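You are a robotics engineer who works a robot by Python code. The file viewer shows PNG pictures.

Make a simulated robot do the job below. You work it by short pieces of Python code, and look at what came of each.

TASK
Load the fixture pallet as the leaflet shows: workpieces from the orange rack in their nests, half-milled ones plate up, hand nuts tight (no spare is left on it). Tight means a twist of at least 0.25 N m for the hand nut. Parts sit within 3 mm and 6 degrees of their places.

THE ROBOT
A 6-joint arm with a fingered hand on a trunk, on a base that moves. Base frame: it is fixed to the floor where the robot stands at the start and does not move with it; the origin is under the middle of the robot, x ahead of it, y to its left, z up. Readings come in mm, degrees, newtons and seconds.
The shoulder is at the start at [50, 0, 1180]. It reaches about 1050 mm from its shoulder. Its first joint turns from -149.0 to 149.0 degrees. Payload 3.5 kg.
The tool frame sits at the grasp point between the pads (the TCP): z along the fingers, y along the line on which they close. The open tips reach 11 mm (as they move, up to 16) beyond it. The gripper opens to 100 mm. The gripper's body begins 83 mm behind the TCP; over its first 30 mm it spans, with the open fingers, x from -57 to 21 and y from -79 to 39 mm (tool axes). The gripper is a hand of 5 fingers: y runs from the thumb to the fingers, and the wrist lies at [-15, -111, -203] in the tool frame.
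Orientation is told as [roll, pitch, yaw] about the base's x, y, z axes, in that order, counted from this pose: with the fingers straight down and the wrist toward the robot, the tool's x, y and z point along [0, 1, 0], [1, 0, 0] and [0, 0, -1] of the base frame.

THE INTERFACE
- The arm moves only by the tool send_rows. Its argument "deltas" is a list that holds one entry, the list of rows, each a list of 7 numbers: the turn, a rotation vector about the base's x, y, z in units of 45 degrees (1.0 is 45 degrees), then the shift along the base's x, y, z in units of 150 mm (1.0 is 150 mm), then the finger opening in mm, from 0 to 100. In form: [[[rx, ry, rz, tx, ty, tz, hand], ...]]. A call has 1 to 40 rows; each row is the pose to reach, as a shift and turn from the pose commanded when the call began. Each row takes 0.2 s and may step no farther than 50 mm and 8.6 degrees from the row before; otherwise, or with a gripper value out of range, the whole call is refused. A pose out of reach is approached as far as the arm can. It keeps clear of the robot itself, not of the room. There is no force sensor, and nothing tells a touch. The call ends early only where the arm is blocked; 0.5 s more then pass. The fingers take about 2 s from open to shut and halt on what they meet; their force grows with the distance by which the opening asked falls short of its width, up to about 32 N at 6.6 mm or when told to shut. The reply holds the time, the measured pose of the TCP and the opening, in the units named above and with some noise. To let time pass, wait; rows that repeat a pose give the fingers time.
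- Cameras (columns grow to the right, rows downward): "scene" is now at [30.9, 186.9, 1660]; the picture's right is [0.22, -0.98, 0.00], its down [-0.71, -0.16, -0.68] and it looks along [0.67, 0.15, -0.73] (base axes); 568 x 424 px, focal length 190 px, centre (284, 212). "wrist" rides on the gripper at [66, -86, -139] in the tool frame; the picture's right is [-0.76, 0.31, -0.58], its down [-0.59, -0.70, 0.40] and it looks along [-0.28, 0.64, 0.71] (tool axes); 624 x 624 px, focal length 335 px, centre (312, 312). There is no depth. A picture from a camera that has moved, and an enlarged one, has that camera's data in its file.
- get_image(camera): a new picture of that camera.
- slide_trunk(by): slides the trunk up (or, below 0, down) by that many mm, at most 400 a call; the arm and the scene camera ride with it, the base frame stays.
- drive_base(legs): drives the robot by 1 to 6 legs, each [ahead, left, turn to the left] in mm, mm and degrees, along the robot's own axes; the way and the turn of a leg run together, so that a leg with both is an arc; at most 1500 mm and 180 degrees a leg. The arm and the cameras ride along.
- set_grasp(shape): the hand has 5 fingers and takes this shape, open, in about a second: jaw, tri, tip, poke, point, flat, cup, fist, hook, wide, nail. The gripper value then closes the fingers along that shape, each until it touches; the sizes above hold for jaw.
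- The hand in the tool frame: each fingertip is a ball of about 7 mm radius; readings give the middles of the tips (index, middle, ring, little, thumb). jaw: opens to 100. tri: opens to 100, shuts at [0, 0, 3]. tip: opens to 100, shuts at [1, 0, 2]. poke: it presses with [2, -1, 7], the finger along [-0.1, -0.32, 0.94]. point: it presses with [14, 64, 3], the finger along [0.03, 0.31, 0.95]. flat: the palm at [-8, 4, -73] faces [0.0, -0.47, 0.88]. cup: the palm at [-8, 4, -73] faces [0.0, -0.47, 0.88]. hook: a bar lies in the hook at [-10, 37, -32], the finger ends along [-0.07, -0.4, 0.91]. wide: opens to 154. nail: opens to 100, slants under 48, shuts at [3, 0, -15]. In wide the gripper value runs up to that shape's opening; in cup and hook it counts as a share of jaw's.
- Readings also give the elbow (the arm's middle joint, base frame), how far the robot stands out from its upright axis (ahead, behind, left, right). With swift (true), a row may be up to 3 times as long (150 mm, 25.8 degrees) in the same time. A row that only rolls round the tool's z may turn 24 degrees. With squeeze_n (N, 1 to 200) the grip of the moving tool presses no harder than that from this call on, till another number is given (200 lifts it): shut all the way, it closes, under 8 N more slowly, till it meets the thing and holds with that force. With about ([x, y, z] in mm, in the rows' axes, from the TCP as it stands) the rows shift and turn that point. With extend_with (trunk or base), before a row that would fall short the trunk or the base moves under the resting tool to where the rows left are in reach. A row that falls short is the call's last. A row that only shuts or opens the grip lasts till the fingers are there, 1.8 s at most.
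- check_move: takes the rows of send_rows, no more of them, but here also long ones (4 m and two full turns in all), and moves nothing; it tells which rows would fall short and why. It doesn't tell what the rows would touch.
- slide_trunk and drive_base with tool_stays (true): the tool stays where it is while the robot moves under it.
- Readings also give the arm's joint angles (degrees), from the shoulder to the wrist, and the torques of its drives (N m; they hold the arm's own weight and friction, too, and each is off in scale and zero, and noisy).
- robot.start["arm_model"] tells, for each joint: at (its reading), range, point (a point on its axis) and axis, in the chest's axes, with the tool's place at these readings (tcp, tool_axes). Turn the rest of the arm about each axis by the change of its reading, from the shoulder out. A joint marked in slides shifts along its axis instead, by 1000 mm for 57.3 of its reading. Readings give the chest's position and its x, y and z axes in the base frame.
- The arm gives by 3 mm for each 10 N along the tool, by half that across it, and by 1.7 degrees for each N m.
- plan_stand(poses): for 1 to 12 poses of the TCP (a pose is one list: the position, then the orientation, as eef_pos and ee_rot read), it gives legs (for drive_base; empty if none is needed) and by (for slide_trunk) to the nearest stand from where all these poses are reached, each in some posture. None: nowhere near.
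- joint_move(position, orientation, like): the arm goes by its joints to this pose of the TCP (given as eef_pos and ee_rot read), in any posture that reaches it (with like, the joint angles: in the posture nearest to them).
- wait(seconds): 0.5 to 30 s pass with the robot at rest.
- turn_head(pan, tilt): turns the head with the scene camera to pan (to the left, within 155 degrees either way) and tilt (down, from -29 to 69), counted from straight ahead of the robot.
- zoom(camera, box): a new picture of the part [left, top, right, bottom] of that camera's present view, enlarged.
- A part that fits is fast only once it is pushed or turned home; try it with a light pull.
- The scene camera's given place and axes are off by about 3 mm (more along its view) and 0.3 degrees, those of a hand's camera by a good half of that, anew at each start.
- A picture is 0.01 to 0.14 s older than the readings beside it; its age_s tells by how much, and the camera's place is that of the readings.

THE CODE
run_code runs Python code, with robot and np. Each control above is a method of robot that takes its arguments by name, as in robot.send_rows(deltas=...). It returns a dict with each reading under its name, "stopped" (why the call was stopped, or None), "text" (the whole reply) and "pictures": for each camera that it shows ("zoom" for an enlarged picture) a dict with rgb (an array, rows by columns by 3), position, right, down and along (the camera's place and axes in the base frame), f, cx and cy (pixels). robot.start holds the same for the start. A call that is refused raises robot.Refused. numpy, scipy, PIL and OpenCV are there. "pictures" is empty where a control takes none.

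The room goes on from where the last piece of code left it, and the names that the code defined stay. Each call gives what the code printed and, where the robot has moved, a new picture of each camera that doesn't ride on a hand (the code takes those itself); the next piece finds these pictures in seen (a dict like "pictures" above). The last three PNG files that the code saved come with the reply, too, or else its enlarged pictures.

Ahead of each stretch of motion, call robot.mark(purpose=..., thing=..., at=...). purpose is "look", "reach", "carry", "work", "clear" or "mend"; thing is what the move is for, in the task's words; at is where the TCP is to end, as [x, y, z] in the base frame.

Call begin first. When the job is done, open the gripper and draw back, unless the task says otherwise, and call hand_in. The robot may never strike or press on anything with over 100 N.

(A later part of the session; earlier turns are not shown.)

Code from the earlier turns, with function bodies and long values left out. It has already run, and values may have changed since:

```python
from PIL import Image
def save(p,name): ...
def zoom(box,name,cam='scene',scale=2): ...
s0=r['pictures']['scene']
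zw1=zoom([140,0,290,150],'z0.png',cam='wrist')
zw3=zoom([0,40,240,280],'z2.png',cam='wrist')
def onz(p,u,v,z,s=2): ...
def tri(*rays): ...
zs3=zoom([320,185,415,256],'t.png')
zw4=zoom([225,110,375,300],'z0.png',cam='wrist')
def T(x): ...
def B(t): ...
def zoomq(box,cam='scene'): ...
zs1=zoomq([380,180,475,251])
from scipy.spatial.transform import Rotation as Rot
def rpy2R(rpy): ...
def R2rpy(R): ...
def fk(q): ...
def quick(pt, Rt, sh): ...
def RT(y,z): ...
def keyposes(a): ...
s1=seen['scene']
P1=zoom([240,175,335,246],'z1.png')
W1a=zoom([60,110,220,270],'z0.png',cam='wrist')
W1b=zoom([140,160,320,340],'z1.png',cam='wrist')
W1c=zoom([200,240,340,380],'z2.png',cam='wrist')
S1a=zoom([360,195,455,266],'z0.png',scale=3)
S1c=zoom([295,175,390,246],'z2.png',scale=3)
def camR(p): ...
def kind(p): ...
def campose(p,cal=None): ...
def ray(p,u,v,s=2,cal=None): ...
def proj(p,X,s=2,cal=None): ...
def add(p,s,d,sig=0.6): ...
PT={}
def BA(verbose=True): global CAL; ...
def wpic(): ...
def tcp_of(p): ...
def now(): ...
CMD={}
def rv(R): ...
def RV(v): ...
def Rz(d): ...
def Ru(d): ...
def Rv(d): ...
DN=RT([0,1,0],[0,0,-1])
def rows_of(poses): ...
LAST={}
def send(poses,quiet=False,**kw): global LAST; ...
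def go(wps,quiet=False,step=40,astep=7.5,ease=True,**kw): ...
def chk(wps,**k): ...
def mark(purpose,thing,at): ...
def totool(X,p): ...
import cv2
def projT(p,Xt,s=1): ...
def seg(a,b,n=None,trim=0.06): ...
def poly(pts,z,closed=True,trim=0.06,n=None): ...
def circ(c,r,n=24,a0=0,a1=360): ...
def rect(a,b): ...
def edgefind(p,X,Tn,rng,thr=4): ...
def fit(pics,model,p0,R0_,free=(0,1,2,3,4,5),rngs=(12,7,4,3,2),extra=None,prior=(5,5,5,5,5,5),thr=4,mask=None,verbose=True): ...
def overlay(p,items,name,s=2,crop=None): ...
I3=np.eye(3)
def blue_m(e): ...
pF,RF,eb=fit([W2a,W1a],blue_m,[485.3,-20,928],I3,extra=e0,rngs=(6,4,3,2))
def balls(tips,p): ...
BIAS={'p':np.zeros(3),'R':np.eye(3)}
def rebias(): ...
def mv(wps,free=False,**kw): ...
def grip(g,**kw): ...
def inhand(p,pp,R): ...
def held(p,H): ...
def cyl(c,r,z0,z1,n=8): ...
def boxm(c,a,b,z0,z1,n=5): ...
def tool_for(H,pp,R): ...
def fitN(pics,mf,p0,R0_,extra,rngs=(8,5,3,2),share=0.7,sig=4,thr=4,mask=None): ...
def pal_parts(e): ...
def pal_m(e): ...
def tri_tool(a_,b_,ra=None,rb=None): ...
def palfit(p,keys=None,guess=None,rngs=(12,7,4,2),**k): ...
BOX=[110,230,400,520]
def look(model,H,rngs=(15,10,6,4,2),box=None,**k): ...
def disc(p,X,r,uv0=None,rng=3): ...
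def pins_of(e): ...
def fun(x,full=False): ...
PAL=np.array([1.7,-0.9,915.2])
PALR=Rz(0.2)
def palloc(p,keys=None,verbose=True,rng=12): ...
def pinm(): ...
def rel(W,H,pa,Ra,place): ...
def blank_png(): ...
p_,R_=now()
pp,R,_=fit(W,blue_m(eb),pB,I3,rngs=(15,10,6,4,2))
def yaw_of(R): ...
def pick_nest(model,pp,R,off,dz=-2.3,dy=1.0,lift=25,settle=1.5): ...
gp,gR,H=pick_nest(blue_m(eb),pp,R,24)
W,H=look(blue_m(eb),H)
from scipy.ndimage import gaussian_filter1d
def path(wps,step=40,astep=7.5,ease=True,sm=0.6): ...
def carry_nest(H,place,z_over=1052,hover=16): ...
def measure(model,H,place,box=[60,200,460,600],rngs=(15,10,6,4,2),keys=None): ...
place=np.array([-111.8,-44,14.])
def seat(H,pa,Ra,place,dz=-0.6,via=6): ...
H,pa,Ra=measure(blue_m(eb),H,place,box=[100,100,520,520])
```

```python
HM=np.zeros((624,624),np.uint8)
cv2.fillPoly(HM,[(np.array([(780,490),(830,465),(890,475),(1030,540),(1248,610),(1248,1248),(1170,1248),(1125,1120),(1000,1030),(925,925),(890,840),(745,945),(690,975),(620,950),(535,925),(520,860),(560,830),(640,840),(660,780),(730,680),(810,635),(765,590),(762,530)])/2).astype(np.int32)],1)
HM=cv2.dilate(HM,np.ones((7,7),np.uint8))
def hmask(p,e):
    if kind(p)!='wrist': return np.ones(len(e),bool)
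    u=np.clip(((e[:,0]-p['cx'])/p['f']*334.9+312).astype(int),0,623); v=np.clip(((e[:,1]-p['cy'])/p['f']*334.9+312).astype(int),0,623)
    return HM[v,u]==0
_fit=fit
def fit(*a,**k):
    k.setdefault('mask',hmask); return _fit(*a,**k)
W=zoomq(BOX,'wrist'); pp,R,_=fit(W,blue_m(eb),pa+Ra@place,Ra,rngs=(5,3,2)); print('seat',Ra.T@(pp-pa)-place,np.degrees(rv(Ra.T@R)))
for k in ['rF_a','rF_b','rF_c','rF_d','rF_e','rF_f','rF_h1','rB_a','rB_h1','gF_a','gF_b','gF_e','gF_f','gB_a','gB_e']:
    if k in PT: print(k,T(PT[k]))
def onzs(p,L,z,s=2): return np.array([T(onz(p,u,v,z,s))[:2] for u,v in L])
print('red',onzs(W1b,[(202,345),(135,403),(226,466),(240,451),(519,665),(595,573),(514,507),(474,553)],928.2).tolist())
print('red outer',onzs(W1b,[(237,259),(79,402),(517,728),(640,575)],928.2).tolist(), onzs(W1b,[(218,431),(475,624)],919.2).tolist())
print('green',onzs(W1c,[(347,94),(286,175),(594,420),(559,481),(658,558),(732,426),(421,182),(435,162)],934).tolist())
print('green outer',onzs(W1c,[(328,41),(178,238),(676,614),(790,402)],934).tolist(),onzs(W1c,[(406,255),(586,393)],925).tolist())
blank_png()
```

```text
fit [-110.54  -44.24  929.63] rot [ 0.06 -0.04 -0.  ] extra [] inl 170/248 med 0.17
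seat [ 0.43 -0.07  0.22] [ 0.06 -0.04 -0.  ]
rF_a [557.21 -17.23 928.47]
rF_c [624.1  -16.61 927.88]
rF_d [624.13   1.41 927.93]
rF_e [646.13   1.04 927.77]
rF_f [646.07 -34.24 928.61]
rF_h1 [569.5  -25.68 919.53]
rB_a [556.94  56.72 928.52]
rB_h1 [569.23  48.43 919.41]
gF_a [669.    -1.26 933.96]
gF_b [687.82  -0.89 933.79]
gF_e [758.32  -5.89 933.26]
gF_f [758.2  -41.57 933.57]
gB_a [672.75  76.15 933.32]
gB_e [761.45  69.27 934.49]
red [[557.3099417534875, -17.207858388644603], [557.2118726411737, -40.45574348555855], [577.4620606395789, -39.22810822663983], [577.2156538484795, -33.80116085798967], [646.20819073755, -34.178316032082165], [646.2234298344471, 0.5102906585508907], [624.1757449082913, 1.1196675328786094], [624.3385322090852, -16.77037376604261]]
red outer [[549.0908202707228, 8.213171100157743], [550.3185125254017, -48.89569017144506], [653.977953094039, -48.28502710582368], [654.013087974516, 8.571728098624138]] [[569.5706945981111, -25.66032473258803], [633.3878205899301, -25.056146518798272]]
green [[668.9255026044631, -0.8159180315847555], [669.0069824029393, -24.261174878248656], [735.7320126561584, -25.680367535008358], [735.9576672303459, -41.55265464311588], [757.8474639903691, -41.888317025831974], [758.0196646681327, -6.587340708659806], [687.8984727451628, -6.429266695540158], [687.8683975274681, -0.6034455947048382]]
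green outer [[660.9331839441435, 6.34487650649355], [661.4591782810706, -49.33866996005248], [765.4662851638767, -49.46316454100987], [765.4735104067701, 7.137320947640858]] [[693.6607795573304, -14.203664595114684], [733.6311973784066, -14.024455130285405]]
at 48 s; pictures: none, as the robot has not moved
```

```python
def zpoly(e,sg):
    L,a1,a2,b1,b2,b3,b4=e[:7]
    return [(-L,sg*b1),(-L,sg*b2),(a1,sg*b2),(a1,sg*b3),(L,sg*b3),(L,sg*b4),(a2,sg*b4),(a2,sg*b1)]
def red_m(e): return np.vstack([poly(zpoly(e,1),0,trim=0.1),poly(rect(104.5,56.2),0,n=25,trim=0.1),circ((-32,e[7],-e[8]),4.05),circ((32,e[7],-e[8]),e[9])])
def green_m(e): return np.vstack([poly(zpoly(e,-1),0,trim=0.1),poly(rect(104.5,56.2),0,n=25,trim=0.1),circ((-20,e[7],-e[8]),4.05),circ((20,e[7],-e[8]),e[9])])
pr1,Rr1,er=fit([W1b,W1a],red_m,[601.8,-20,928.2],I3,extra=[44.5,-24.3,22.6,3.1,-20.5,-14.3,20.8,-5.7,9,6],rngs=(5,3,2,2))
pr2,Rr2,er2=fit([W1b],red_m,[601.5,54.2,928.2],I3,extra=er,rngs=(5,3,2,2))
pg1,Rg1,eg=fit([W1b,W1c],green_m,[713.4,-21,934],I3,extra=[44.5,-25.3,22.6,3.3,-20.5,-14.4,20.8,6.7,9,6],rngs=(5,3,2,2))
pg2,Rg2,eg2=fit([W1b,W1c],green_m,[716.8,55.5,934],Rz(-1),extra=eg,rngs=(7,5,3,2,2))
overlay(W1b,[(red_m(er),pr1,Rr1),(red_m(er),pr2,Rr2),(green_m(eg),pg1,Rg1),(green_m(eg),pg2,Rg2)],'z1.png',s=2)
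def leave(thing,to,g=62,look_place=None,model=None):
    p_,R_=CMD['p']+BIAS['p'],CMD['R']
    mark('clear',thing,[p_[0],p_[1],1000]); grip(g)
leave('blue nest',None,g=62)
p_=CMD['p']+BIAS['p']
gp=pr1+[24,-1.5,32]
mark('reach','red nest',pr1+[24,-1.5,-2])
mv([(p_+[2,0,30],None,None,20),(p_+[3,0,80],None,None,35),([max(p_[0]+60,-20),-40,1040],DN,62),([190,-30,1050],DN,62),([440,-21,1050],DN,62),([gp[0]-25,gp[1],1015],DN,62),(gp,DN,62,30)],step=48)
W=zoomq(BOX,'wrist'); pp,R,_=fit(W,red_m(er),pr1,I3,rngs=(15,10,6,4,2)); pp2,R2,_=fit(W,red_m(er),pr2+pp-pr1,I3,rngs=(8,6,4,2))
overlay(W,[(red_m(er),pp,R),(red_m(er),pp2,R2)],'z0.png',s=1.3)
```

```text
Traceback (most recent call last):
  File "code39", line 6, in <module>
    pr1,Rr1,er=fit([W1b,W1a],red_m,[601.8,-20,928.2],I3,extra=[44.5,-24.3,22.6,3.1,-20.5,-14.3,20.8,-5.7,9,6],rngs=(5,3,2,2))
               ~~~^^^^^^^^^^^^^^^^^^^^^^^^^^^^^^^^^^^^^^^^^^^^^^^^^^^^^^^^^^^^^^^^^^^^^^^^^^^^^^^^^^^^^^^^^^^^^^^^^^^^^^^^^^^
  File "code38", line 10, in fit
    k.setdefault('mask',hmask); return _fit(*a,**k)
                                       ~~~~^^^^^^^^
  File "code18", line 44, in fit
    s=least_squares(fun,x,loss='cauchy',f_scale=max(0.5,rng/5)); x=s.x
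  File "code18", line 43, in fun
    return np.concatenate([((projT(p,X)-e)*n).sum(1)[ok] for p,(e,n,ok) in zip(pics,data)]+[x[:len(free)]/np.array(prior)[free]*0.5,(x[len(free):]-ex)/4])
                             ~~~~~~~~~~^~
ValueError: operands could not be broadcast together with shapes (291,2) (250,2)
at 48 s; pictures: none, as the robot has not moved
```

```python
def polyn(pts,z,ns,trim=0.1):
    pts=[(*q,z) for q in pts]; return np.vstack([seg(a,b,n=n,trim=trim) for a,b,n in zip(pts,pts[1:]+pts[:1],ns)])
NS=[10,8,3,24,14,9,7,24]
def red_m(e): return np.vstack([polyn(zpoly(e,1),0,NS),poly(rect(104.5,56.2),0,n=25,trim=0.1),circ((-32,e[7],-e[8]),4.05),circ((32,e[7],-e[8]),e[9])])
def green_m(e): return np.vstack([polyn(zpoly(e,-1),0,NS),poly(rect(104.5,56.2),0,n=25,trim=0.1),circ((-20,e[7],-e[8]),4.05),circ((20,e[7],-e[8]),e[9])])
pr1,Rr1,er=fit([W1b,W1a],red_m,[601.8,-20,928.2],I3,extra=[44.5,-24.3,22.6,3.1,-20.5,-14.3,20.8,-5.7,9,6],rngs=(5,3,2,2))
pr2,Rr2,er2=fit([W1b],red_m,[601.5,54.2,928.2],I3,extra=er,rngs=(5,3,2,2))
pg1,Rg1,eg=fit([W1b,W1c],green_m,[713.4,-21,934],I3,extra=[44.5,-25.3,22.6,3.3,-20.5,-14.4,20.8,6.7,9,6],rngs=(5,3,2,2))
pg2,Rg2,eg2=fit([W1b,W1c],green_m,[716.8,55.5,934],Rz(-1),extra=eg,rngs=(7,5,3,2,2))
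overlay(W1b,[(red_m(er),pr1,Rr1),(red_m(er),pr2,Rr2),(green_m(eg),pg1,Rg1),(green_m(eg),pg2,Rg2)],'z1.png',s=1.6)
def release(thing,g):
    p_=CMD['p']+BIAS['p']; mark('clear',thing,[p_[0],p_[1],1000]); grip(g); return p_
p_=release('blue nest',62)
gp=np.array([601.8+24,-21.3,960])
mark('reach','red nest',gp-[0,0,34])
mv([(p_+[2,0,30],None,None,20),(p_+[3,0,80],None,None,35),([max(p_[0]+60,-20),-40,1040],DN,62),([190,-30,1050],DN,62),([440,-21,1050],DN,62),([gp[0]-25,gp[1],1015],DN,62),(gp,DN,62,30)],step=48)
W=zoomq(BOX,'wrist'); pp,R,_=fit(W,red_m(er),pr1,I3,rngs=(15,10,6,4,2)); pp2,R2,_=fit(W,red_m(er),pr2+pp-pr1,I3,rngs=(8,6,4,2))
overlay(W,[(red_m(er),pp,R),(red_m(er),pp2,R2)],'z0.png',s=1.3)
```

```text
fit [601.58 -19.2  927.92] rot [ 0.21 -0.15  0.09] extra [ 44.6  -25.46  22.57   2.83 -20.97 -14.85  20.68  -6.38   8.58   5.94] inl 436/494 med 0.08
fit [601.24  54.94 927.77] rot [ 0.4  -0.17  0.04] extra [ 44.56 -26.22  22.62   2.67 -20.8  -14.9   20.42  -6.57   8.57   5.92] inl 233/247 med 0.07
fit [713.61 -20.75 933.36] rot [0.36 0.11 0.29] extra [ 44.61 -25.67  22.54   3.02 -20.67 -14.72  20.97   5.48   7.11   6.02] inl 466/494 med 0.10
fit [717.45  55.22 933.89] rot [0.33 0.37 1.55] extra [ 44.52 -25.68  22.42   2.9  -20.42 -14.58  20.95   5.17   7.02   6.02] inl 392/494 med 0.11
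grip gap 66.2 tips [[8.2, 42.7, 2.6], [-9.3, 41.5, 4.5], [-22.7, -17.1, -41.6], [-32.3, -16.6, -49.0], [1.2, -39.7, 2.6]] at [-86.8  -47.62 926.6 ] t 49.7
at [625.76 -21.7  958.62] miss [-0.04 -0.4  -1.38] rot miss [ 0.15  0.1  -0.  ] gap 63.8 q [28.3, 88.2, 0.0, 8.1, 20.5, -56.2, -34.9] t 54.9
fit [602.05 -18.64 929.64] rot [ 0.61 -0.37  0.17] extra [] inl 210/247 med 0.34
fit [601.7   54.94 930.24] rot [0.17 0.2  0.4 ] extra [] inl 162/247 med 0.12
at 55 s; pictures: scene, z1.png, z0.png
```

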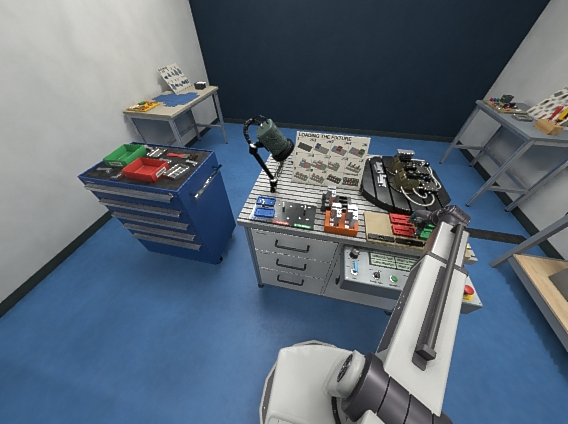

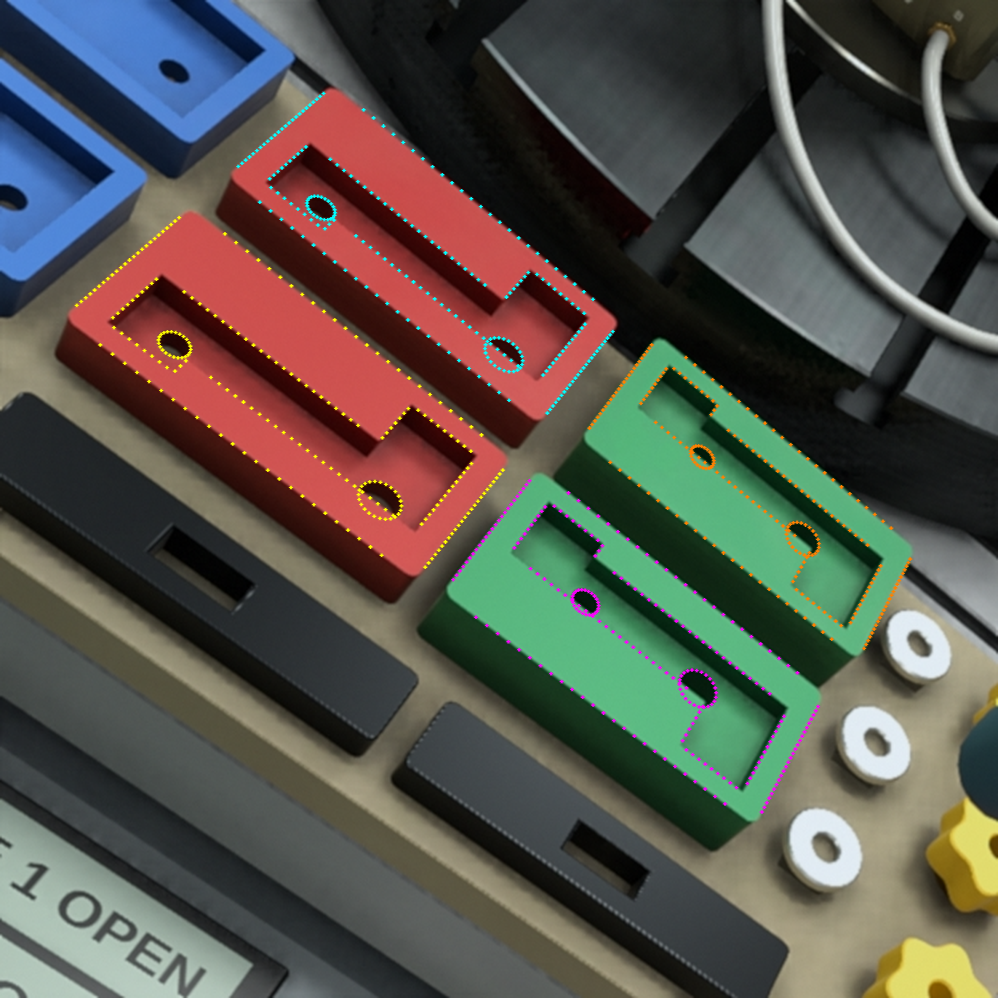

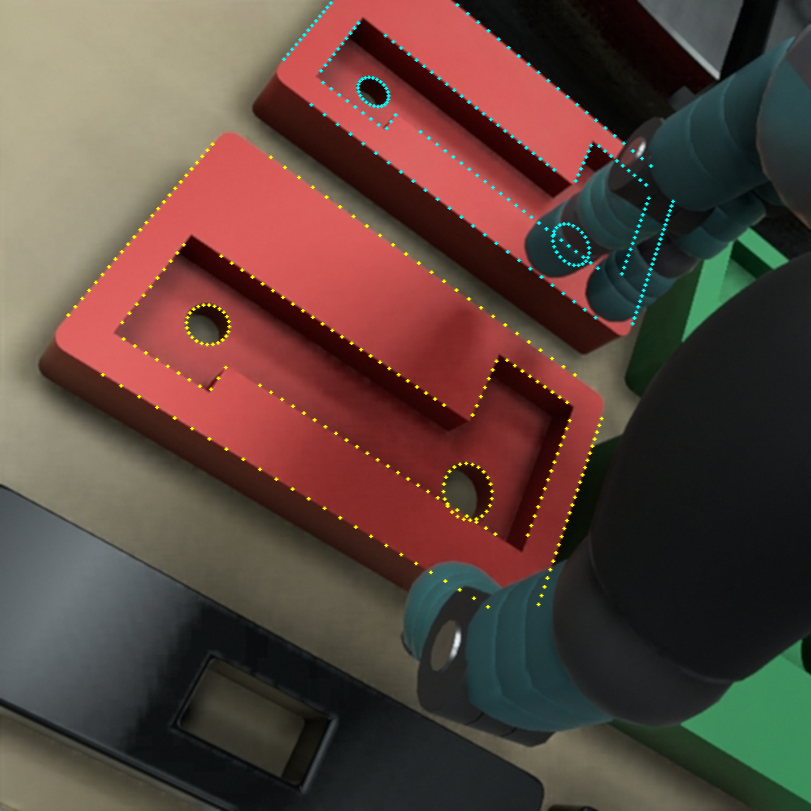

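```python
_,er=fitN([W,W1b],red_m,pp,R,er,rngs=(4,3,2),share=0.2,mask=hmask)
pp,R,_=fit(W,red_m(er),pp,R,rngs=(4,2)); pp2,R2,_=fit(W,red_m(er),pp2,R2,rngs=(4,2))
tips=np.array(LAST['fingertips']); print(tips[[0,1,4]])
gapc=(pp[1]+pp2[1])/2; dy=gapc-0.7-tips[:2,1].mean()-pp[1]; print(dy,'thumb v',pp[1]+dy+tips[4,1])
gp,gR,H=pick_nest(red_m(er),pp,R,24,dy=dy)
mark('carry','red nest',[24,44,927])
mv([(gp+[0,0,25],None,None,14)]); print(LAST['fingertips'])
W,H=look(red_m(er),H)
overlay(W,[(red_m(er),*held(W,H))],'z0.png',s=1)
```

```text
[[602.08 -18.76 929.79]
 [601.52 -18.99 927.64]] [[-0.31  0.23  0.02]
 [-0.48  0.34 -0.01]] extra [ 44.64 -25.45  22.57   2.96 -21.06 -15.03  20.88  -6.16   8.84   6.1 ] med 0.1384047151450039
fit [602.08 -18.76 929.79] rot [-0.3   0.22  0.02] extra [] inl 215/247 med 0.11
fit [601.72  54.99 930.17] rot [-0.09 -0.04 -0.05] extra [] inl 162/247 med 0.24
[[  8.   38.2   3.6]
 [ -9.2  37.8   5.1]
 [  0.4 -39.    3. ]]
-1.8272423095506127 thumb v -59.58444253460708
at [626.54 -20.7  927.86] miss [ 0.46 -0.19  0.37] rot miss [-0.03  0.09  0.04] gap 63.5 q [28.3, 85.5, 0.0, 8.4, 21.1, -53.9, -36.3] t 55.9
grip gap 58.8 tips [[8.0, 34.3, 4.8], [-8.5, 35.1, 4.2], [-24.0, -16.0, -40.8], [-32.3, -16.6, -49.0], [0.3, -35.8, 3.5]] at [626.56 -20.57 927.74] t 56.9
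45.9 [[8.7, 33.0, 4.1], [-8.3, 33.4, 3.2], [-23.3, -18.2, -53.5], [-31.5, -17.7, -61.8], [0.7, -31.4, 2.6]]
fit [601.37 -18.5  929.98] rot [ 0.42 -0.13 -0.42] extra [] inl 189/247 med 0.13
H [24.65  2.26 -1.64] [ 0.72 -0.28 -0.42]
at [625.47 -21.28 952.  ] miss [-0.61 -0.78 -0.49] rot miss [-0.16  0.05  0.1 ] gap 45.7 q [28.3, 87.8, 0.0, 8.3, 20.4, -56.0, -35.3] t 59.3
[[8.9, 32.1, 4.1], [-8.3, 33.4, 3.2], [-22.9, -20.0, -54.0], [-31.2, -17.9, -63.0], [0.7, -31.4, 2.6]]
fit [600.62 -19.4  952.26] rot [ 0.42 -2.53  0.42] extra [] inl 176/247 med 0.16
H [24.84  2.   -0.25] [ 1.14 -2.8   0.  ]
at 59 s; pictures: scene, z0.png
```

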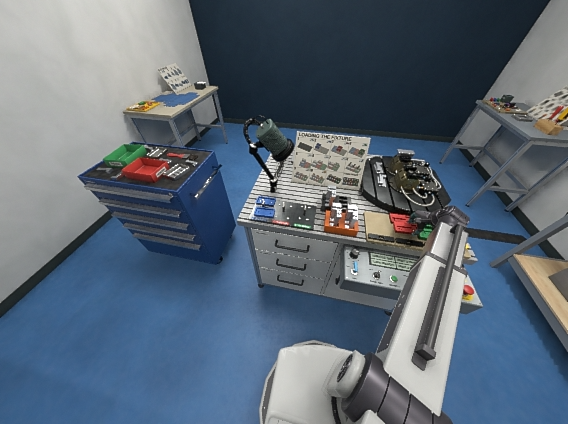

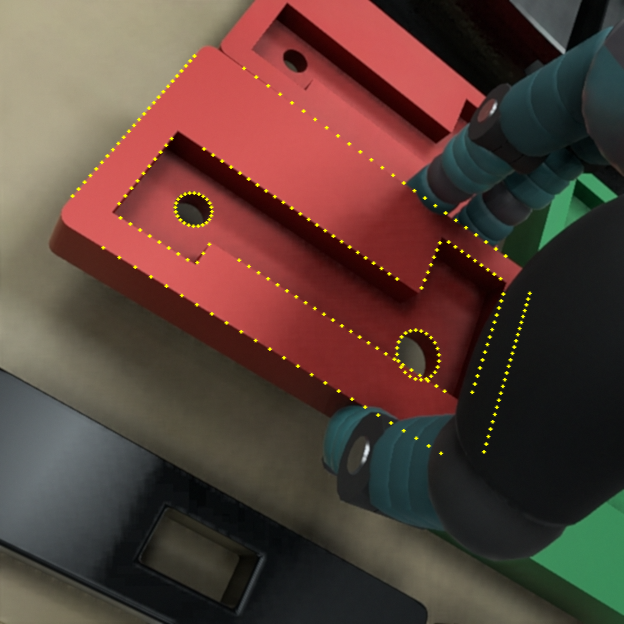

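```python
place=np.array([0,44.25,14.])
carry_nest(H,place); print(LAST['fingertips'])
H,pa,Ra=measure(red_m(er),H,place,box=[20,180,464,624])
```

```text
at [ 26.    42.57 944.6 ] miss [-0.35  1.16  0.82] rot miss [-0.19  0.18 -0.18] gap 44.8 q [-25.5, 87.4, 0.0, 11.4, -15.1, -54.3, 31.5] t 64.9
[[8.3, 32.4, 4.5], [-10.0, 32.5, 3.0], [-22.9, -19.4, -55.5], [-32.1, -17.1, -63.1], [0.7, -31.4, 2.6]]
fit [  0.84  45.3  943.54] rot [-0.61 -5.46 -1.24] extra [] inl 191/247 med 0.13
H [25.07  2.77  2.3 ] [ 0.56 -8.25 -1.32]
pallet [-0.08  1.48  0.85 -0.09  0.09 -0.11] {'pbBR': 0.3, 'prFL': 0.2, 'prFR': 0.3, 'pgBR': 1.0, 'pgFL': 1.1, 'st2': 0.2}
off place [-0.75  0.43 13.56] rot [-0.71 -5.37 -1.33]
at 65 s; pictures: scene, z0.png
```

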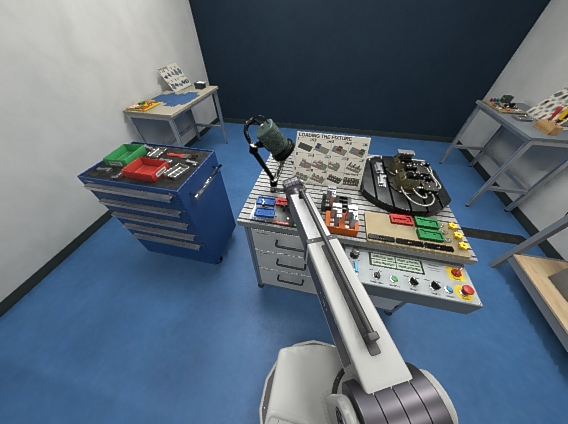

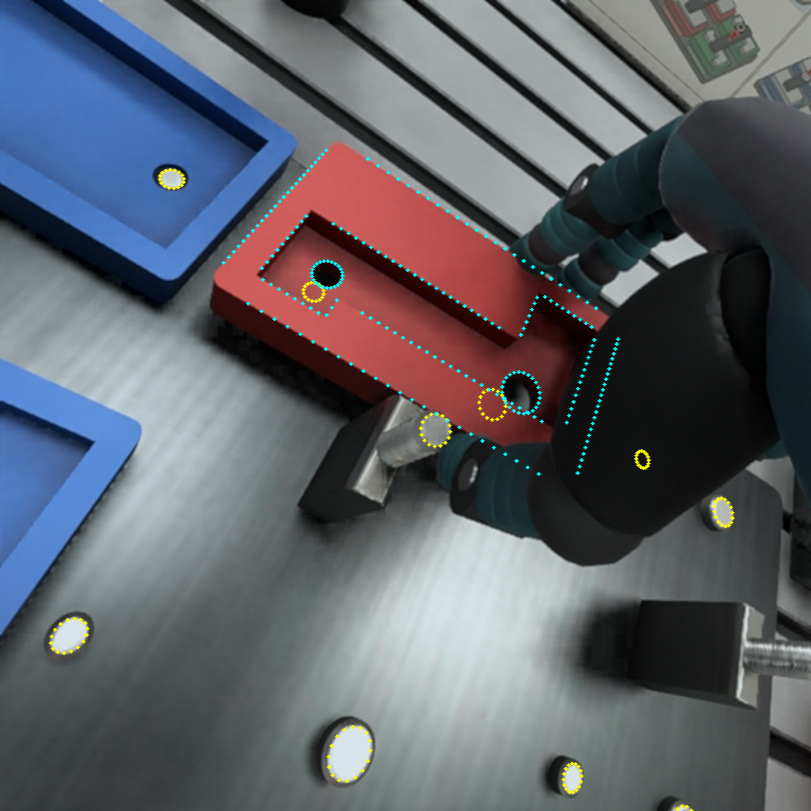

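```python
seat(H,pa,Ra,place)
H,pa,Ra=measure(red_m(er),H,place,box=[20,180,464,624],rngs=(8,5,3,2))
```

```text
fit [  1.33  43.23 930.74] rot [ 0.21 -0.16 -0.15] extra [] inl 183/247 med 0.17
H [25.07  2.82  2.24] [ 0.78 -8.41 -1.46]
pallet [-0.04 -0.07  1.55 -0.04  0.05 -0.04] {'pbBR': 0.2, 'prBL': 0.1, 'prBR': 0.3, 'prFL': 0.3, 'prFR': 0.3, 'pgBR': 0.8, 'st2': 0.2}
off place [-0.22 -0.06  0.03] rot [ 0.19 -0.27  0.07]
at 67 s; pictures: scene, z0.png
```

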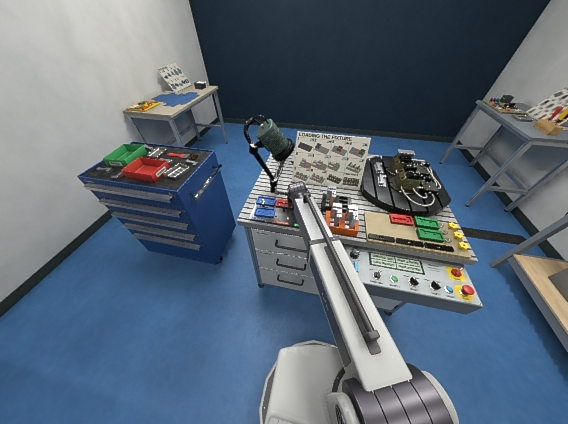

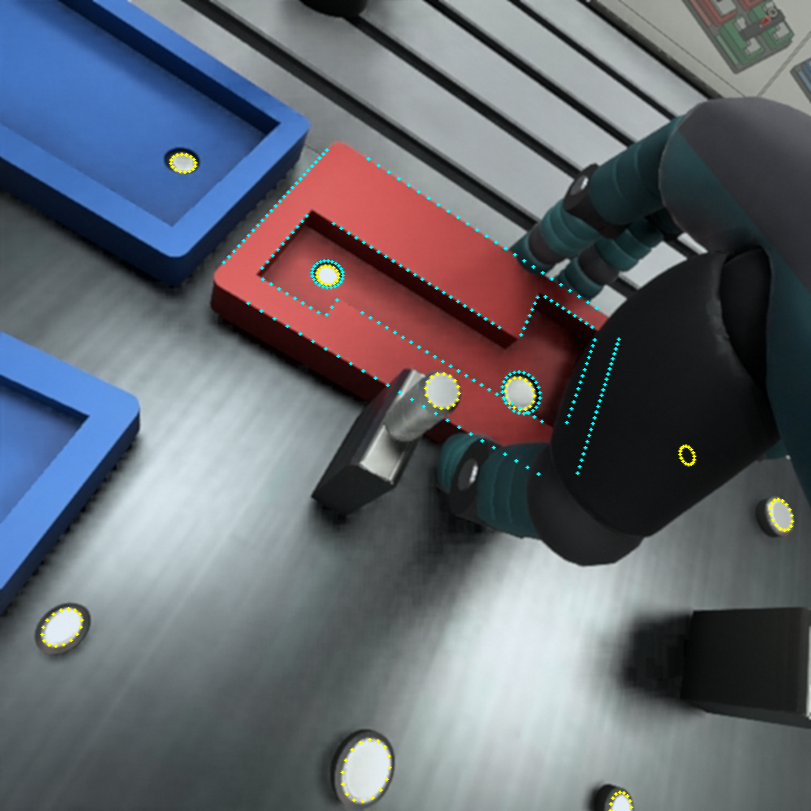

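```python
def to_tray(p_,gp,g,thing):
    mark('reach',thing,gp-[0,0,34])
    mv([(p_+[2,0,30],None,None,20),(p_+[3,0,80],None,None,35),([max(p_[0]+45,-20),p_[1],1042],DN,g),([max(190,p_[0]+80),(p_[1]+gp[1])/2,1052],DN,g),([440,gp[1],1050],DN,g),([gp[0]-25,gp[1],1015],DN,g),(gp,DN,g,30)],step=48)
p_=release('red nest',64)
to_tray(p_,np.array([601.5+22.5,56,960]),66,'red nest')
W=zoomq(BOX,'wrist'); pp,R,_=fit(W,red_m(er),pr2+[0,0,1],I3,rngs=(15,10,6,4,2))
assert np.linalg.norm(pp-pr2)<5
gp,gR,H=pick_nest(red_m(er),pp,R,22.5,dy=0,dz=-2.7)
mark('carry','red nest',[24,-44,927])
mv([(gp+[0,0,25],None,None,12)]); print(LAST['fingertips'])
W,H=look(red_m(er),H)
overlay(W,[(red_m(er),*held(W,H))],'z0.png',s=1)
```

```text
grip gap 64.1 tips [[7.6, 40.5, 3.1], [-9.1, 39.9, 3.9], [-23.7, -16.6, -40.3], [-33.0, -16.2, -48.9], [0.0, -39.7, 3.0]] at [ 26.03  41.37 926.79] t 68.8
at [623.38  55.76 960.49] miss [-0.62 -0.24  0.49] rot miss [ 0.   -0.16  0.35] gap 65.1 q [25.1, 88.6, 0.0, 12.0, 18.3, -55.6, -31.6] t 73.6
fit [601.    57.77 929.97] rot [ 0.43 -0.12  1.22] extra [] inl 214/247 med 0.10
at [623.83  54.1  933.83] miss [ 0.34 -4.15  6.56] rot miss [ 1.39 -0.33 -0.33] gap 62.0 q [25.4, 85.9, 0.0, 12.0, 20.2, -52.3, -34.2] t 74.7
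grip gap 50.8 tips [[8.8, 27.8, 4.1], [-9.0, 26.9, 2.4], [-24.2, -16.7, -41.7], [-32.3, -16.2, -49.8], [0.3, -38.4, 2.9]] at [625.31  55.78 929.69] t 75.6
40.3 [[8.6, 29.2, 4.0], [-9.5, 28.5, 4.2], [-23.7, -20.2, -54.9], [-30.9, -17.5, -62.4], [0.5, -35.8, 3.1]]
fit [600.83  53.12 929.9 ] rot [-0.53  0.19 -2.97] extra [] inl 180/247 med 0.14
H [23.23 -0.86  1.38] [-0.11  0.04 -2.97]
at [624.23  57.82 951.94] miss [ 0.73 -0.43 -0.33] rot miss [ 0.05 -0.23 -0.17] gap 39.7 q [25.2, 87.9, 0.0, 12.2, 19.0, -55.2, -32.8] t 78.1
[[8.6, 29.2, 4.0], [-9.5, 28.5, 4.2], [-23.0, -20.5, -55.1], [-30.7, -18.8, -63.0], [0.5, -35.8, 3.1]]
fit [600.89  56.86 949.18] rot [ 0.31 -2.06  0.  ] extra [] inl 185/247 med 0.13
H [23.36 -0.53  2.66] [ 0.21 -2.02 -2.96]
at 78 s; pictures: scene, z0.png
```

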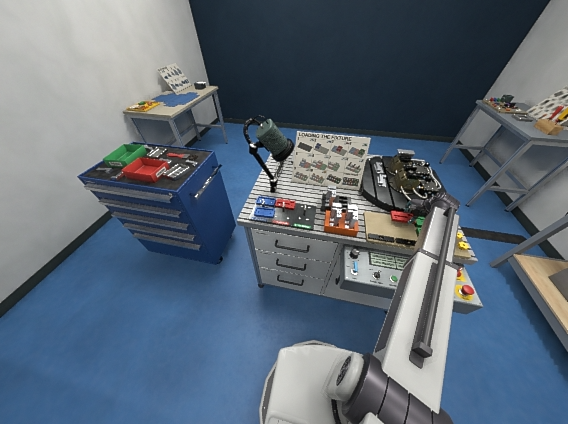

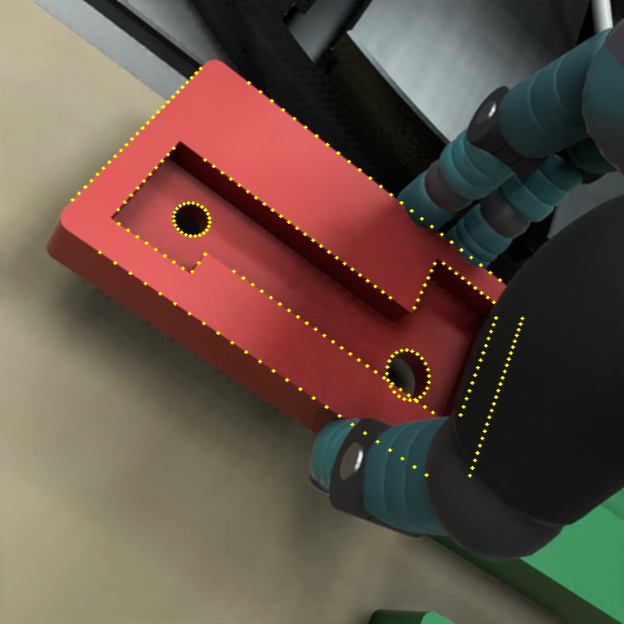

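```python
E=[]
for a_,b_ in [((627,208),(607,50)),((890,272),(815,272)),((945,283),(860,303)),((1192,290),(1090,468))]:
    x,res=tri(ray(S1a,*a_,3),ray(W1b,*b_)); E.append(T(x)); print(T(x),res)
E=np.array(E); zr=E[:,2].mean()
pts=np.array([T(onz(S1a,u,v,zr,3))[:2] for u,v in [(316,70),(450,143),(585,195),(627,208),(760,248),(890,272),(945,283),(1070,291),(1192,290),(1240,287),(1460,238)]]); print(pts)
blank_png()
```

```text
[572.65 118.66 948.93] [0.05 0.05]
[641.88 106.78 948.6 ] [0.2 0.2]
[654.7  103.39 951.77] [0.86 0.86]
[724.95 118.05 948.58] [0.42 0.42]
[[490.4  161.28]
 [525.67 136.04]
 [561.23 121.12]
 [572.31 117.96]
 [606.94 108.61]
 [641.41 106.11]
 [655.77 104.7 ]
 [689.84 108.72]
 [723.93 116.39]
 [737.64 120.53]
 [805.6  155.09]]
at 78 s; pictures: none, as the robot has not moved
```

```python
mark('mend','red nest',[620,27,927])
rebias()
ztop=929.9
pl=np.array([597,27,ztop]); t1,tR=tool_for(H,pl+[0,0,8],I3); t2,_=tool_for(H,pl+[0,0,-0.3],I3)
mv([(t1+[0,4,6],tR,None,16),(t1,tR,None,10),(t2,tR,None,6)])
grip(64)
W=zoomq(BOX,'wrist'); pp,R,_=fit(W,red_m(er),pl,I3,rngs=(15,10,6,4,2)); assert np.linalg.norm(pp-pl)<5
rebias(); Ry=Rz(yaw_of(R)); gp=pp+Ry@np.array([22.5,0.3,-2.6]); gR=Ry@DN
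mv([(gp,gR,None,6)])
grip(0); r=robot.wait(seconds=1.5); print(r['finger_gap'],r['fingertips'])
H=(gR.T@(pp-gp),gR.T@R); W,H=look(red_m(er),H)
mark('carry','red nest',[24,-44,927])
mv([(gp+[0,0,25],None,None,12)]); print(LAST['fingertips'])
W,H=look(red_m(er),H)
overlay(W,[(red_m(er),*held(W,H))],'z0.png',s=1)
```

```text
at [619.67  28.95 931.85] miss [-0.71  0.2   0.42] rot miss [ 0.04  0.44 -0.02] gap 39.8 q [26.9, 86.0, 0.0, 11.1, 23.6, -56.0, -37.2] t 79.4
grip gap 65.7 tips [[9.3, 38.9, 3.1], [-8.9, 39.5, 3.9], [-22.6, -16.5, -42.9], [-32.1, -17.1, -52.3], [0.3, -41.1, 3.2]] at [619.3   28.95 931.53] t 80.9
fit [596.07  26.8  929.96] rot [ 0.09 -0.21 -0.08] extra [] inl 185/247 med 0.17
at [620.06  26.41 928.94] miss [ 1.49 -0.66  1.57] rot miss [-0.2  -0.03 -0.01] gap 65.0 q [25.8, 85.7, 0.0, 10.6, 19.1, -53.2, -33.0] t 81.5
grip gap 43.8 tips [[9.8, 30.4, 4.3], [-8.6, 30.4, 3.6], [-23.3, -18.4, -46.1], [-32.0, -16.6, -55.6], [-0.4, -34.6, 3.1]] at [619.69  26.86 927.96] t 83.0
41.6 [[8.9, 30.2, 3.8], [-8.0, 29.7, 4.4], [-23.7, -19.3, -54.5], [-31.9, -17.6, -62.3], [-0.4, -34.6, 3.1]]
fit [596.53  26.9  929.38] rot [0.53 0.07 0.09] extra [] inl 186/247 med 0.19
H [23.01 -0.15 -1.39] [ 0.62 -0.14  0.09]
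at [619.74  25.71 951.01] miss [ 1.18 -1.36 -1.35] rot miss [-0.17 -0.23 -0.04] gap 40.3 q [25.8, 87.8, 0.0, 10.4, 18.6, -54.9, -32.2] t 85.5
[[8.9, 30.2, 3.8], [-8.0, 29.7, 4.4], [-23.7, -19.3, -54.5], [-31.9, -17.6, -62.3], [0.2, -34.1, 3.9]]
fit [596.32  25.46 950.93] rot [ 0.67 -2.67 -0.22] extra [] inl 186/247 med 0.19
H [23.42 -0.3  -0.01] [ 1.29 -2.81 -0.13]
at 86 s; pictures: scene, z0.png
```

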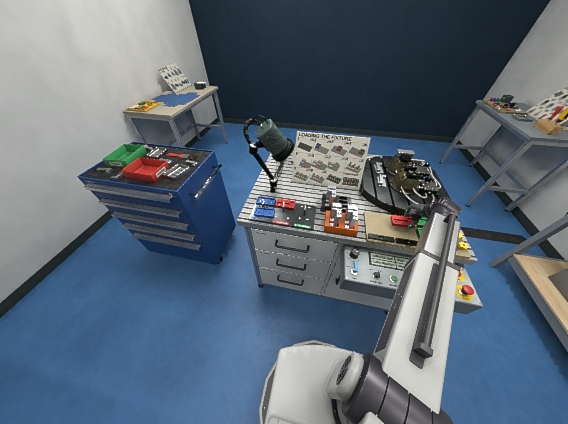

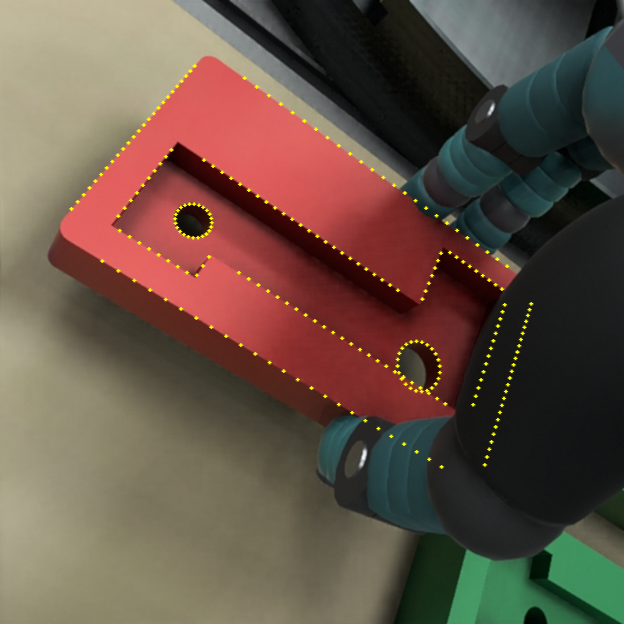

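```python
place=np.array([0,-44+0.25,14.])
carry_nest(H,place,hover=18); print(LAST['fingertips'])
H,pa,Ra=measure(red_m(er),H,place,box=[40,100,540,600],rngs=(25,15,10,6,4,2))
```

```text
at [ 25.68 -44.76 944.26] miss [ 0.44 -0.54 -1.77] rot miss [ 0.18 -0.26  0.05] gap 40.6 q [-29.1, 87.1, 0.0, 7.0, -17.6, -54.9, 35.5] t 91.0
[[8.9, 30.2, 3.8], [-8.0, 29.7, 4.4], [-23.7, -19.3, -54.5], [-31.9, -17.6, -62.3], [0.2, -34.1, 3.9]]
fit [  2.5  -45.07 946.73] rot [-0.05  3.27 -0.09] extra [] inl 190/247 med 0.13
H [23.26 -0.19 -1.44] [ 1.26  0.47 -0.19]
pallet [-0.38  0.85 -0.34 -0.01  0.01 -0.03] {'pbBR': 0.1, 'prBL': 0.0, 'pgFR': 0.1, 'st2': 0.1}
off place [ 1.05 -1.28 17.87] rot [ 0.16  3.   -0.01]
at 91 s; pictures: scene, z0.png
```

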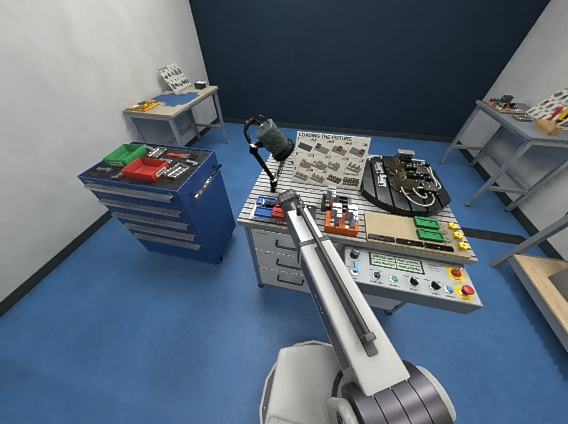

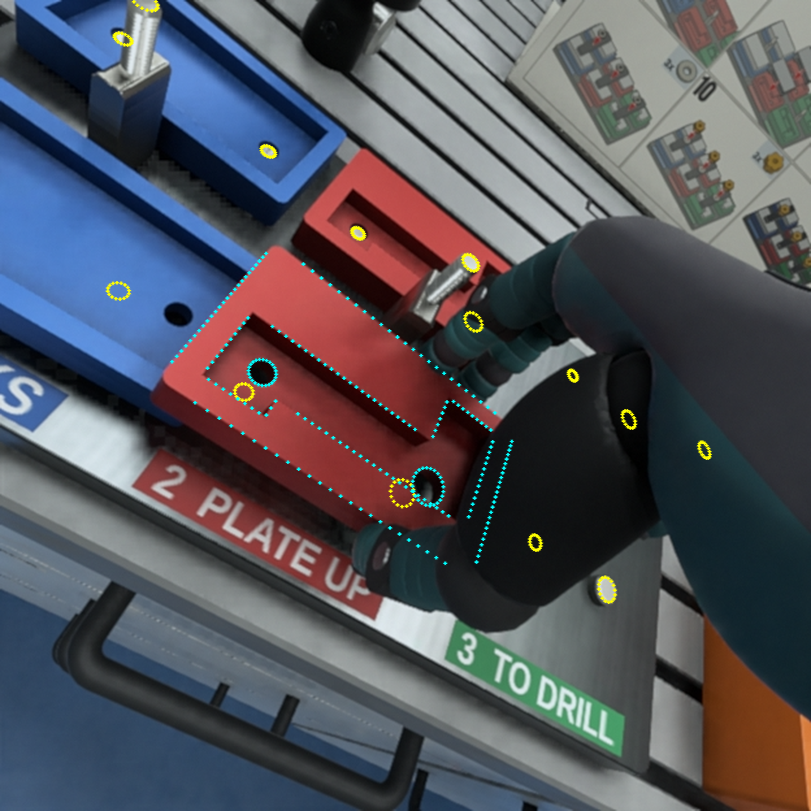

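```python
Wb=zoomq([0,110,330,440],'wrist')
Wq=zoomq([40,100,540,600],'wrist')
h2=T(onz(Wq,178,314,925,1.3)); print('hole',h2, 'corner',T(onz(Wq,163,398,934,1.3)))
best=None
for yaw in (-8,-4,0,4,8):
  for tilt in (0,8):
    R0g=Rz(yaw)@Ru(tilt); c=h2-R0g@np.array([32,0,-9])
    pp,R,_=fit(Wb,blue_m(eb),c,R0g,rngs=(15,10,6,4,2),mask=lambda p,e:(e[:,0]<(p['rgb'].shape[1]*0.47)+ (300-e[:,1])*0.9))
x,res=tri(ray(s0,1088,485,3),ray(s1,283,150,1)); print('lamp ring',T(x),res)
x,res=tri(ray(s0,1068,425,3),ray(s1,265,128,1)); print('lamp top',T(x),res)
x,res=tri(ray(s0,993,492,3),ray(s1,252,150,1)); print('lamp elbow',T(x),res)
Image.fromarray(Wb['rgb']).resize((936,936)).save('z0.png')
```

```text
hole [-60.3 -42.9 925. ] corner [-47.04 -70.92 934.  ]
fit [-87.35 -40.82 934.37] rot [ 0.46  2.85 -0.12] extra [] inl 29/248 med 0.59
fit [-88.2  -37.46 924.95] rot [ 4.79 11.26  6.23] extra [] inl 32/248 med 0.51
fit [-86.36 -43.44 933.96] rot [0.96 2.47 6.31] extra [] inl 79/248 med 0.13
fit [-91.82 -44.46 935.72] rot [-8.04  2.99  6.78] extra [] inl 100/248 med 0.14
fit [-91.81 -44.47 935.75] rot [-0.16  2.89  2.59] extra [] inl 100/248 med 0.15
fit [-91.81 -44.47 935.74] rot [-8.15  2.71  2.79] extra [] inl 100/248 med 0.15
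fit [-91.8  -44.48 935.76] rot [-0.27  2.89 -1.41] extra [] inl 100/248 med 0.15
fit [-91.81 -44.47 935.75] rot [-8.25  2.42 -1.2 ] extra [] inl 100/248 med 0.15
fit [-85.29 -46.17 934.32] rot [ 1.53 15.1   9.7 ] extra [] inl 16/248 med 0.99
fit [-91.87 -50.49 937.61] rot [ -1.   -10.34  -8.27] extra [] inl 23/248 med 0.74
lamp ring [ -37.85  161.53 1175.27] [3.93 3.93]
lamp top [-114.72  136.63 1290.02] [2.32 2.32]
lamp elbow [-195.91  151.5  1174.09] [6.09 6.09]
at 91 s; pictures: z0.png
```

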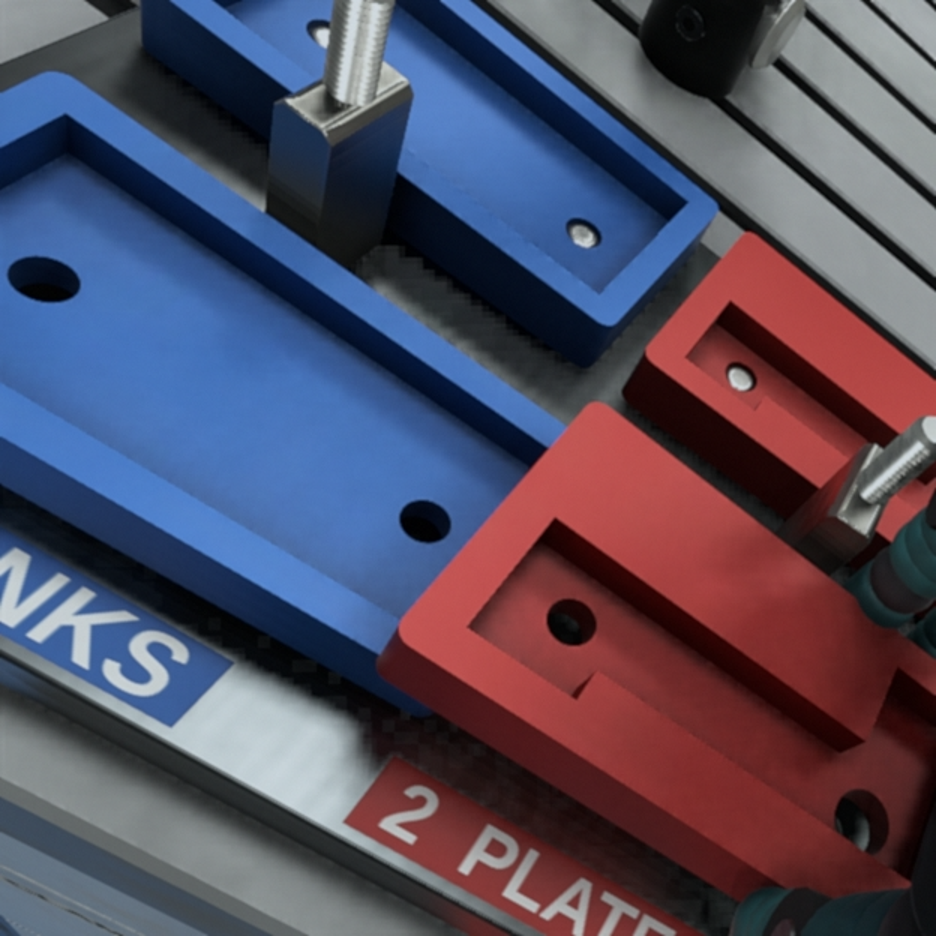

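```python
for a_,b_,c_ in [((534,113),(782,176),(1004,367))]:
    x,res=tri(ray(zs3,*a_),ray(P1,*b_),ray(zw3,*c_)); print(T(x),res)
x,res=tri(ray(zs3,731,91),ray(P1,988,199),ray(zw1,861,1165),ray(zw4,251,197)); print(T(x),res)
x,res=tri(ray(S1c,495,331,3),ray(zs1,122,168),ray(zw4,289,221)); print('black rack BL',T(x),res)
x,res=tri(ray(S1c,471,549,3),ray(zs1,243,319),ray(zw4,260,458)); print('black rack FL',T(x),res)
x,res=tri(ray(S1c,455,648,3),ray(zs1,203,383),ray(zw4,192,556)); print('black rack FLb',T(x),res)
```

```text
[ 89.89 221.07 896.15] [0.11 0.41 0.4 ]
[195.14 220.14 898.13] [1.28 1.13 0.34 0.23]
black rack BL [193.5  150.84 944.27] [0.38 0.65 0.54]
black rack FL [194.54  51.34 943.41] [0.29 0.79 1.03]
black rack FLb [194.71  51.8  901.38] [0.97 0.59 1.44]
at 91 s; pictures: none, as the robot has not moved
```

```python
rebias(); p_=now()[0]
mark('mend','red nest',[108,135,914])
t2,tR=tool_for(H,np.array([85,135,915.]),I3)
mv([(p_+[3,0,25],None,None,14),(p_+[8,0,66],None,None,28),([t2[0],t2[1]-8,1010],tR,None,32),([t2[0],t2[1],975],tR,None,28),(t2+[0,0,14],tR,None,22)])
W,H=look(red_m(er),H)
t2,tR=tool_for(H,np.array([85,135,915.]),I3); rebias()
mv([(t2,tR,None,7)])
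W,H=look(red_m(er),H); parked=held(W,H)
grip(72); W=zoomq(BOX,'wrist'); pp,R,_=fit(W,red_m(er),*parked,rngs=(15,10,6,4,2)); parked=(pp,R)
overlay(W,[(red_m(er),pp,R)],'z0.png',s=1)
```

```text
at [108.05 135.01 926.17] miss [-0.22 -0.24 -1.58] rot miss [-0.42 -0.34  0.11] gap 39.7 q [-17.6, 86.4, 0.0, 15.1, -13.0, -52.9, 21.6] t 94.2
fit [ 84.42 135.01 925.32] rot [-0.17 -4.69  0.27] extra [] inl 184/247 med 0.17
H [23.63  0.15  0.51] [ 1.08 -4.23 -0.  ]
at [110.12 135.19 916.11] miss [1.51 0.35 2.34] rot miss [ 0.3   0.46 -0.23] gap 39.9 q [-16.2, 85.2, 0.0, 14.7, -7.8, -49.2, 21.0] t 95.1
fit [ 86.6  135.41 917.51] rot [0.01 0.08 0.14] extra [] inl 186/247 med 0.19
H [23.55  0.12  0.53] [ 1.08 -4.15  0.14]
grip gap 72.6 tips [[8.9, 43.5, 3.0], [-7.9, 43.2, 4.4], [-24.6, -17.1, -40.7], [-32.9, -16.0, -49.3], [-0.4, -44.3, 2.8]] at [110.29 134.82 917.55] t 96.7
fit [ 86.99 134.53 915.16] rot [-0.15 -0.75  0.14] extra [] inl 187/247 med 0.20
at 97 s; pictures: scene, z0.png
```

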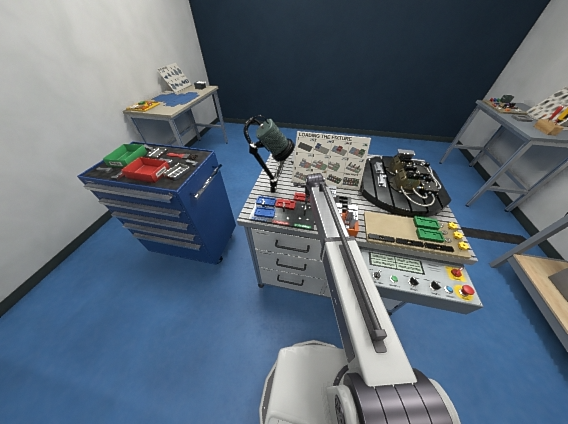

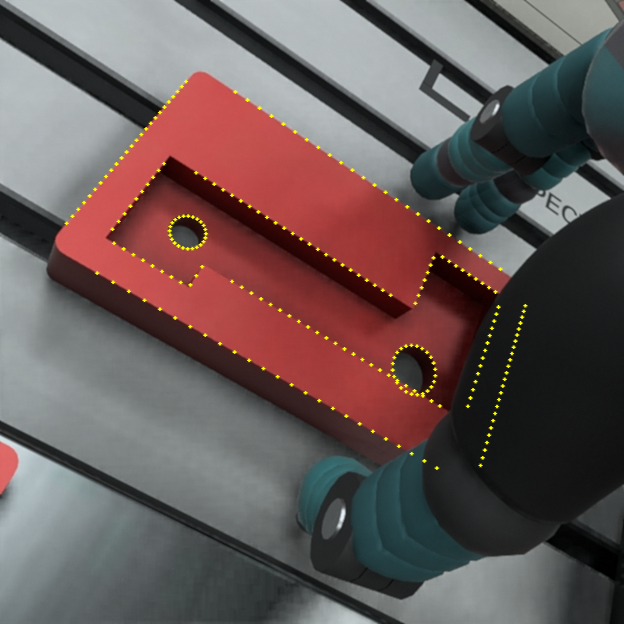

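```python
p_=CMD['p']+BIAS['p']
gp=np.array([-68,-43,965.]); mark('mend','blue nest',gp-[0,0,34])
mv([(p_+[0,0,30],None,None,20),(p_+[0,0,88],DN,None,35),([gp[0]+10,gp[1]+10,1005],DN,68),(gp,Rz(2.6)@DN,68,25)])
W=zoomq(BOX,'wrist'); pp,R,_=fit(W,blue_m(eb),[-91.8,-44.5,935.5],Rz(2.6),rngs=(20,15,10,6,4,2))
overlay(W,[(blue_m(eb),pp,R)],'z0.png',s=1)
```

```text
at [-67.08 -44.31 967.15] miss [ 0.92 -1.31  2.15] rot miss [-0.02  0.3  -0.17] gap 67.5 q [-36.6, 89.2, 0.0, 9.9, -22.9, -59.0, 40.8] t 99.6
fit [-91.9  -46.52 934.97] rot [-0.13  0.03  0.11] extra [] inl 215/248 med 0.16
at 100 s; pictures: scene, z0.png
```

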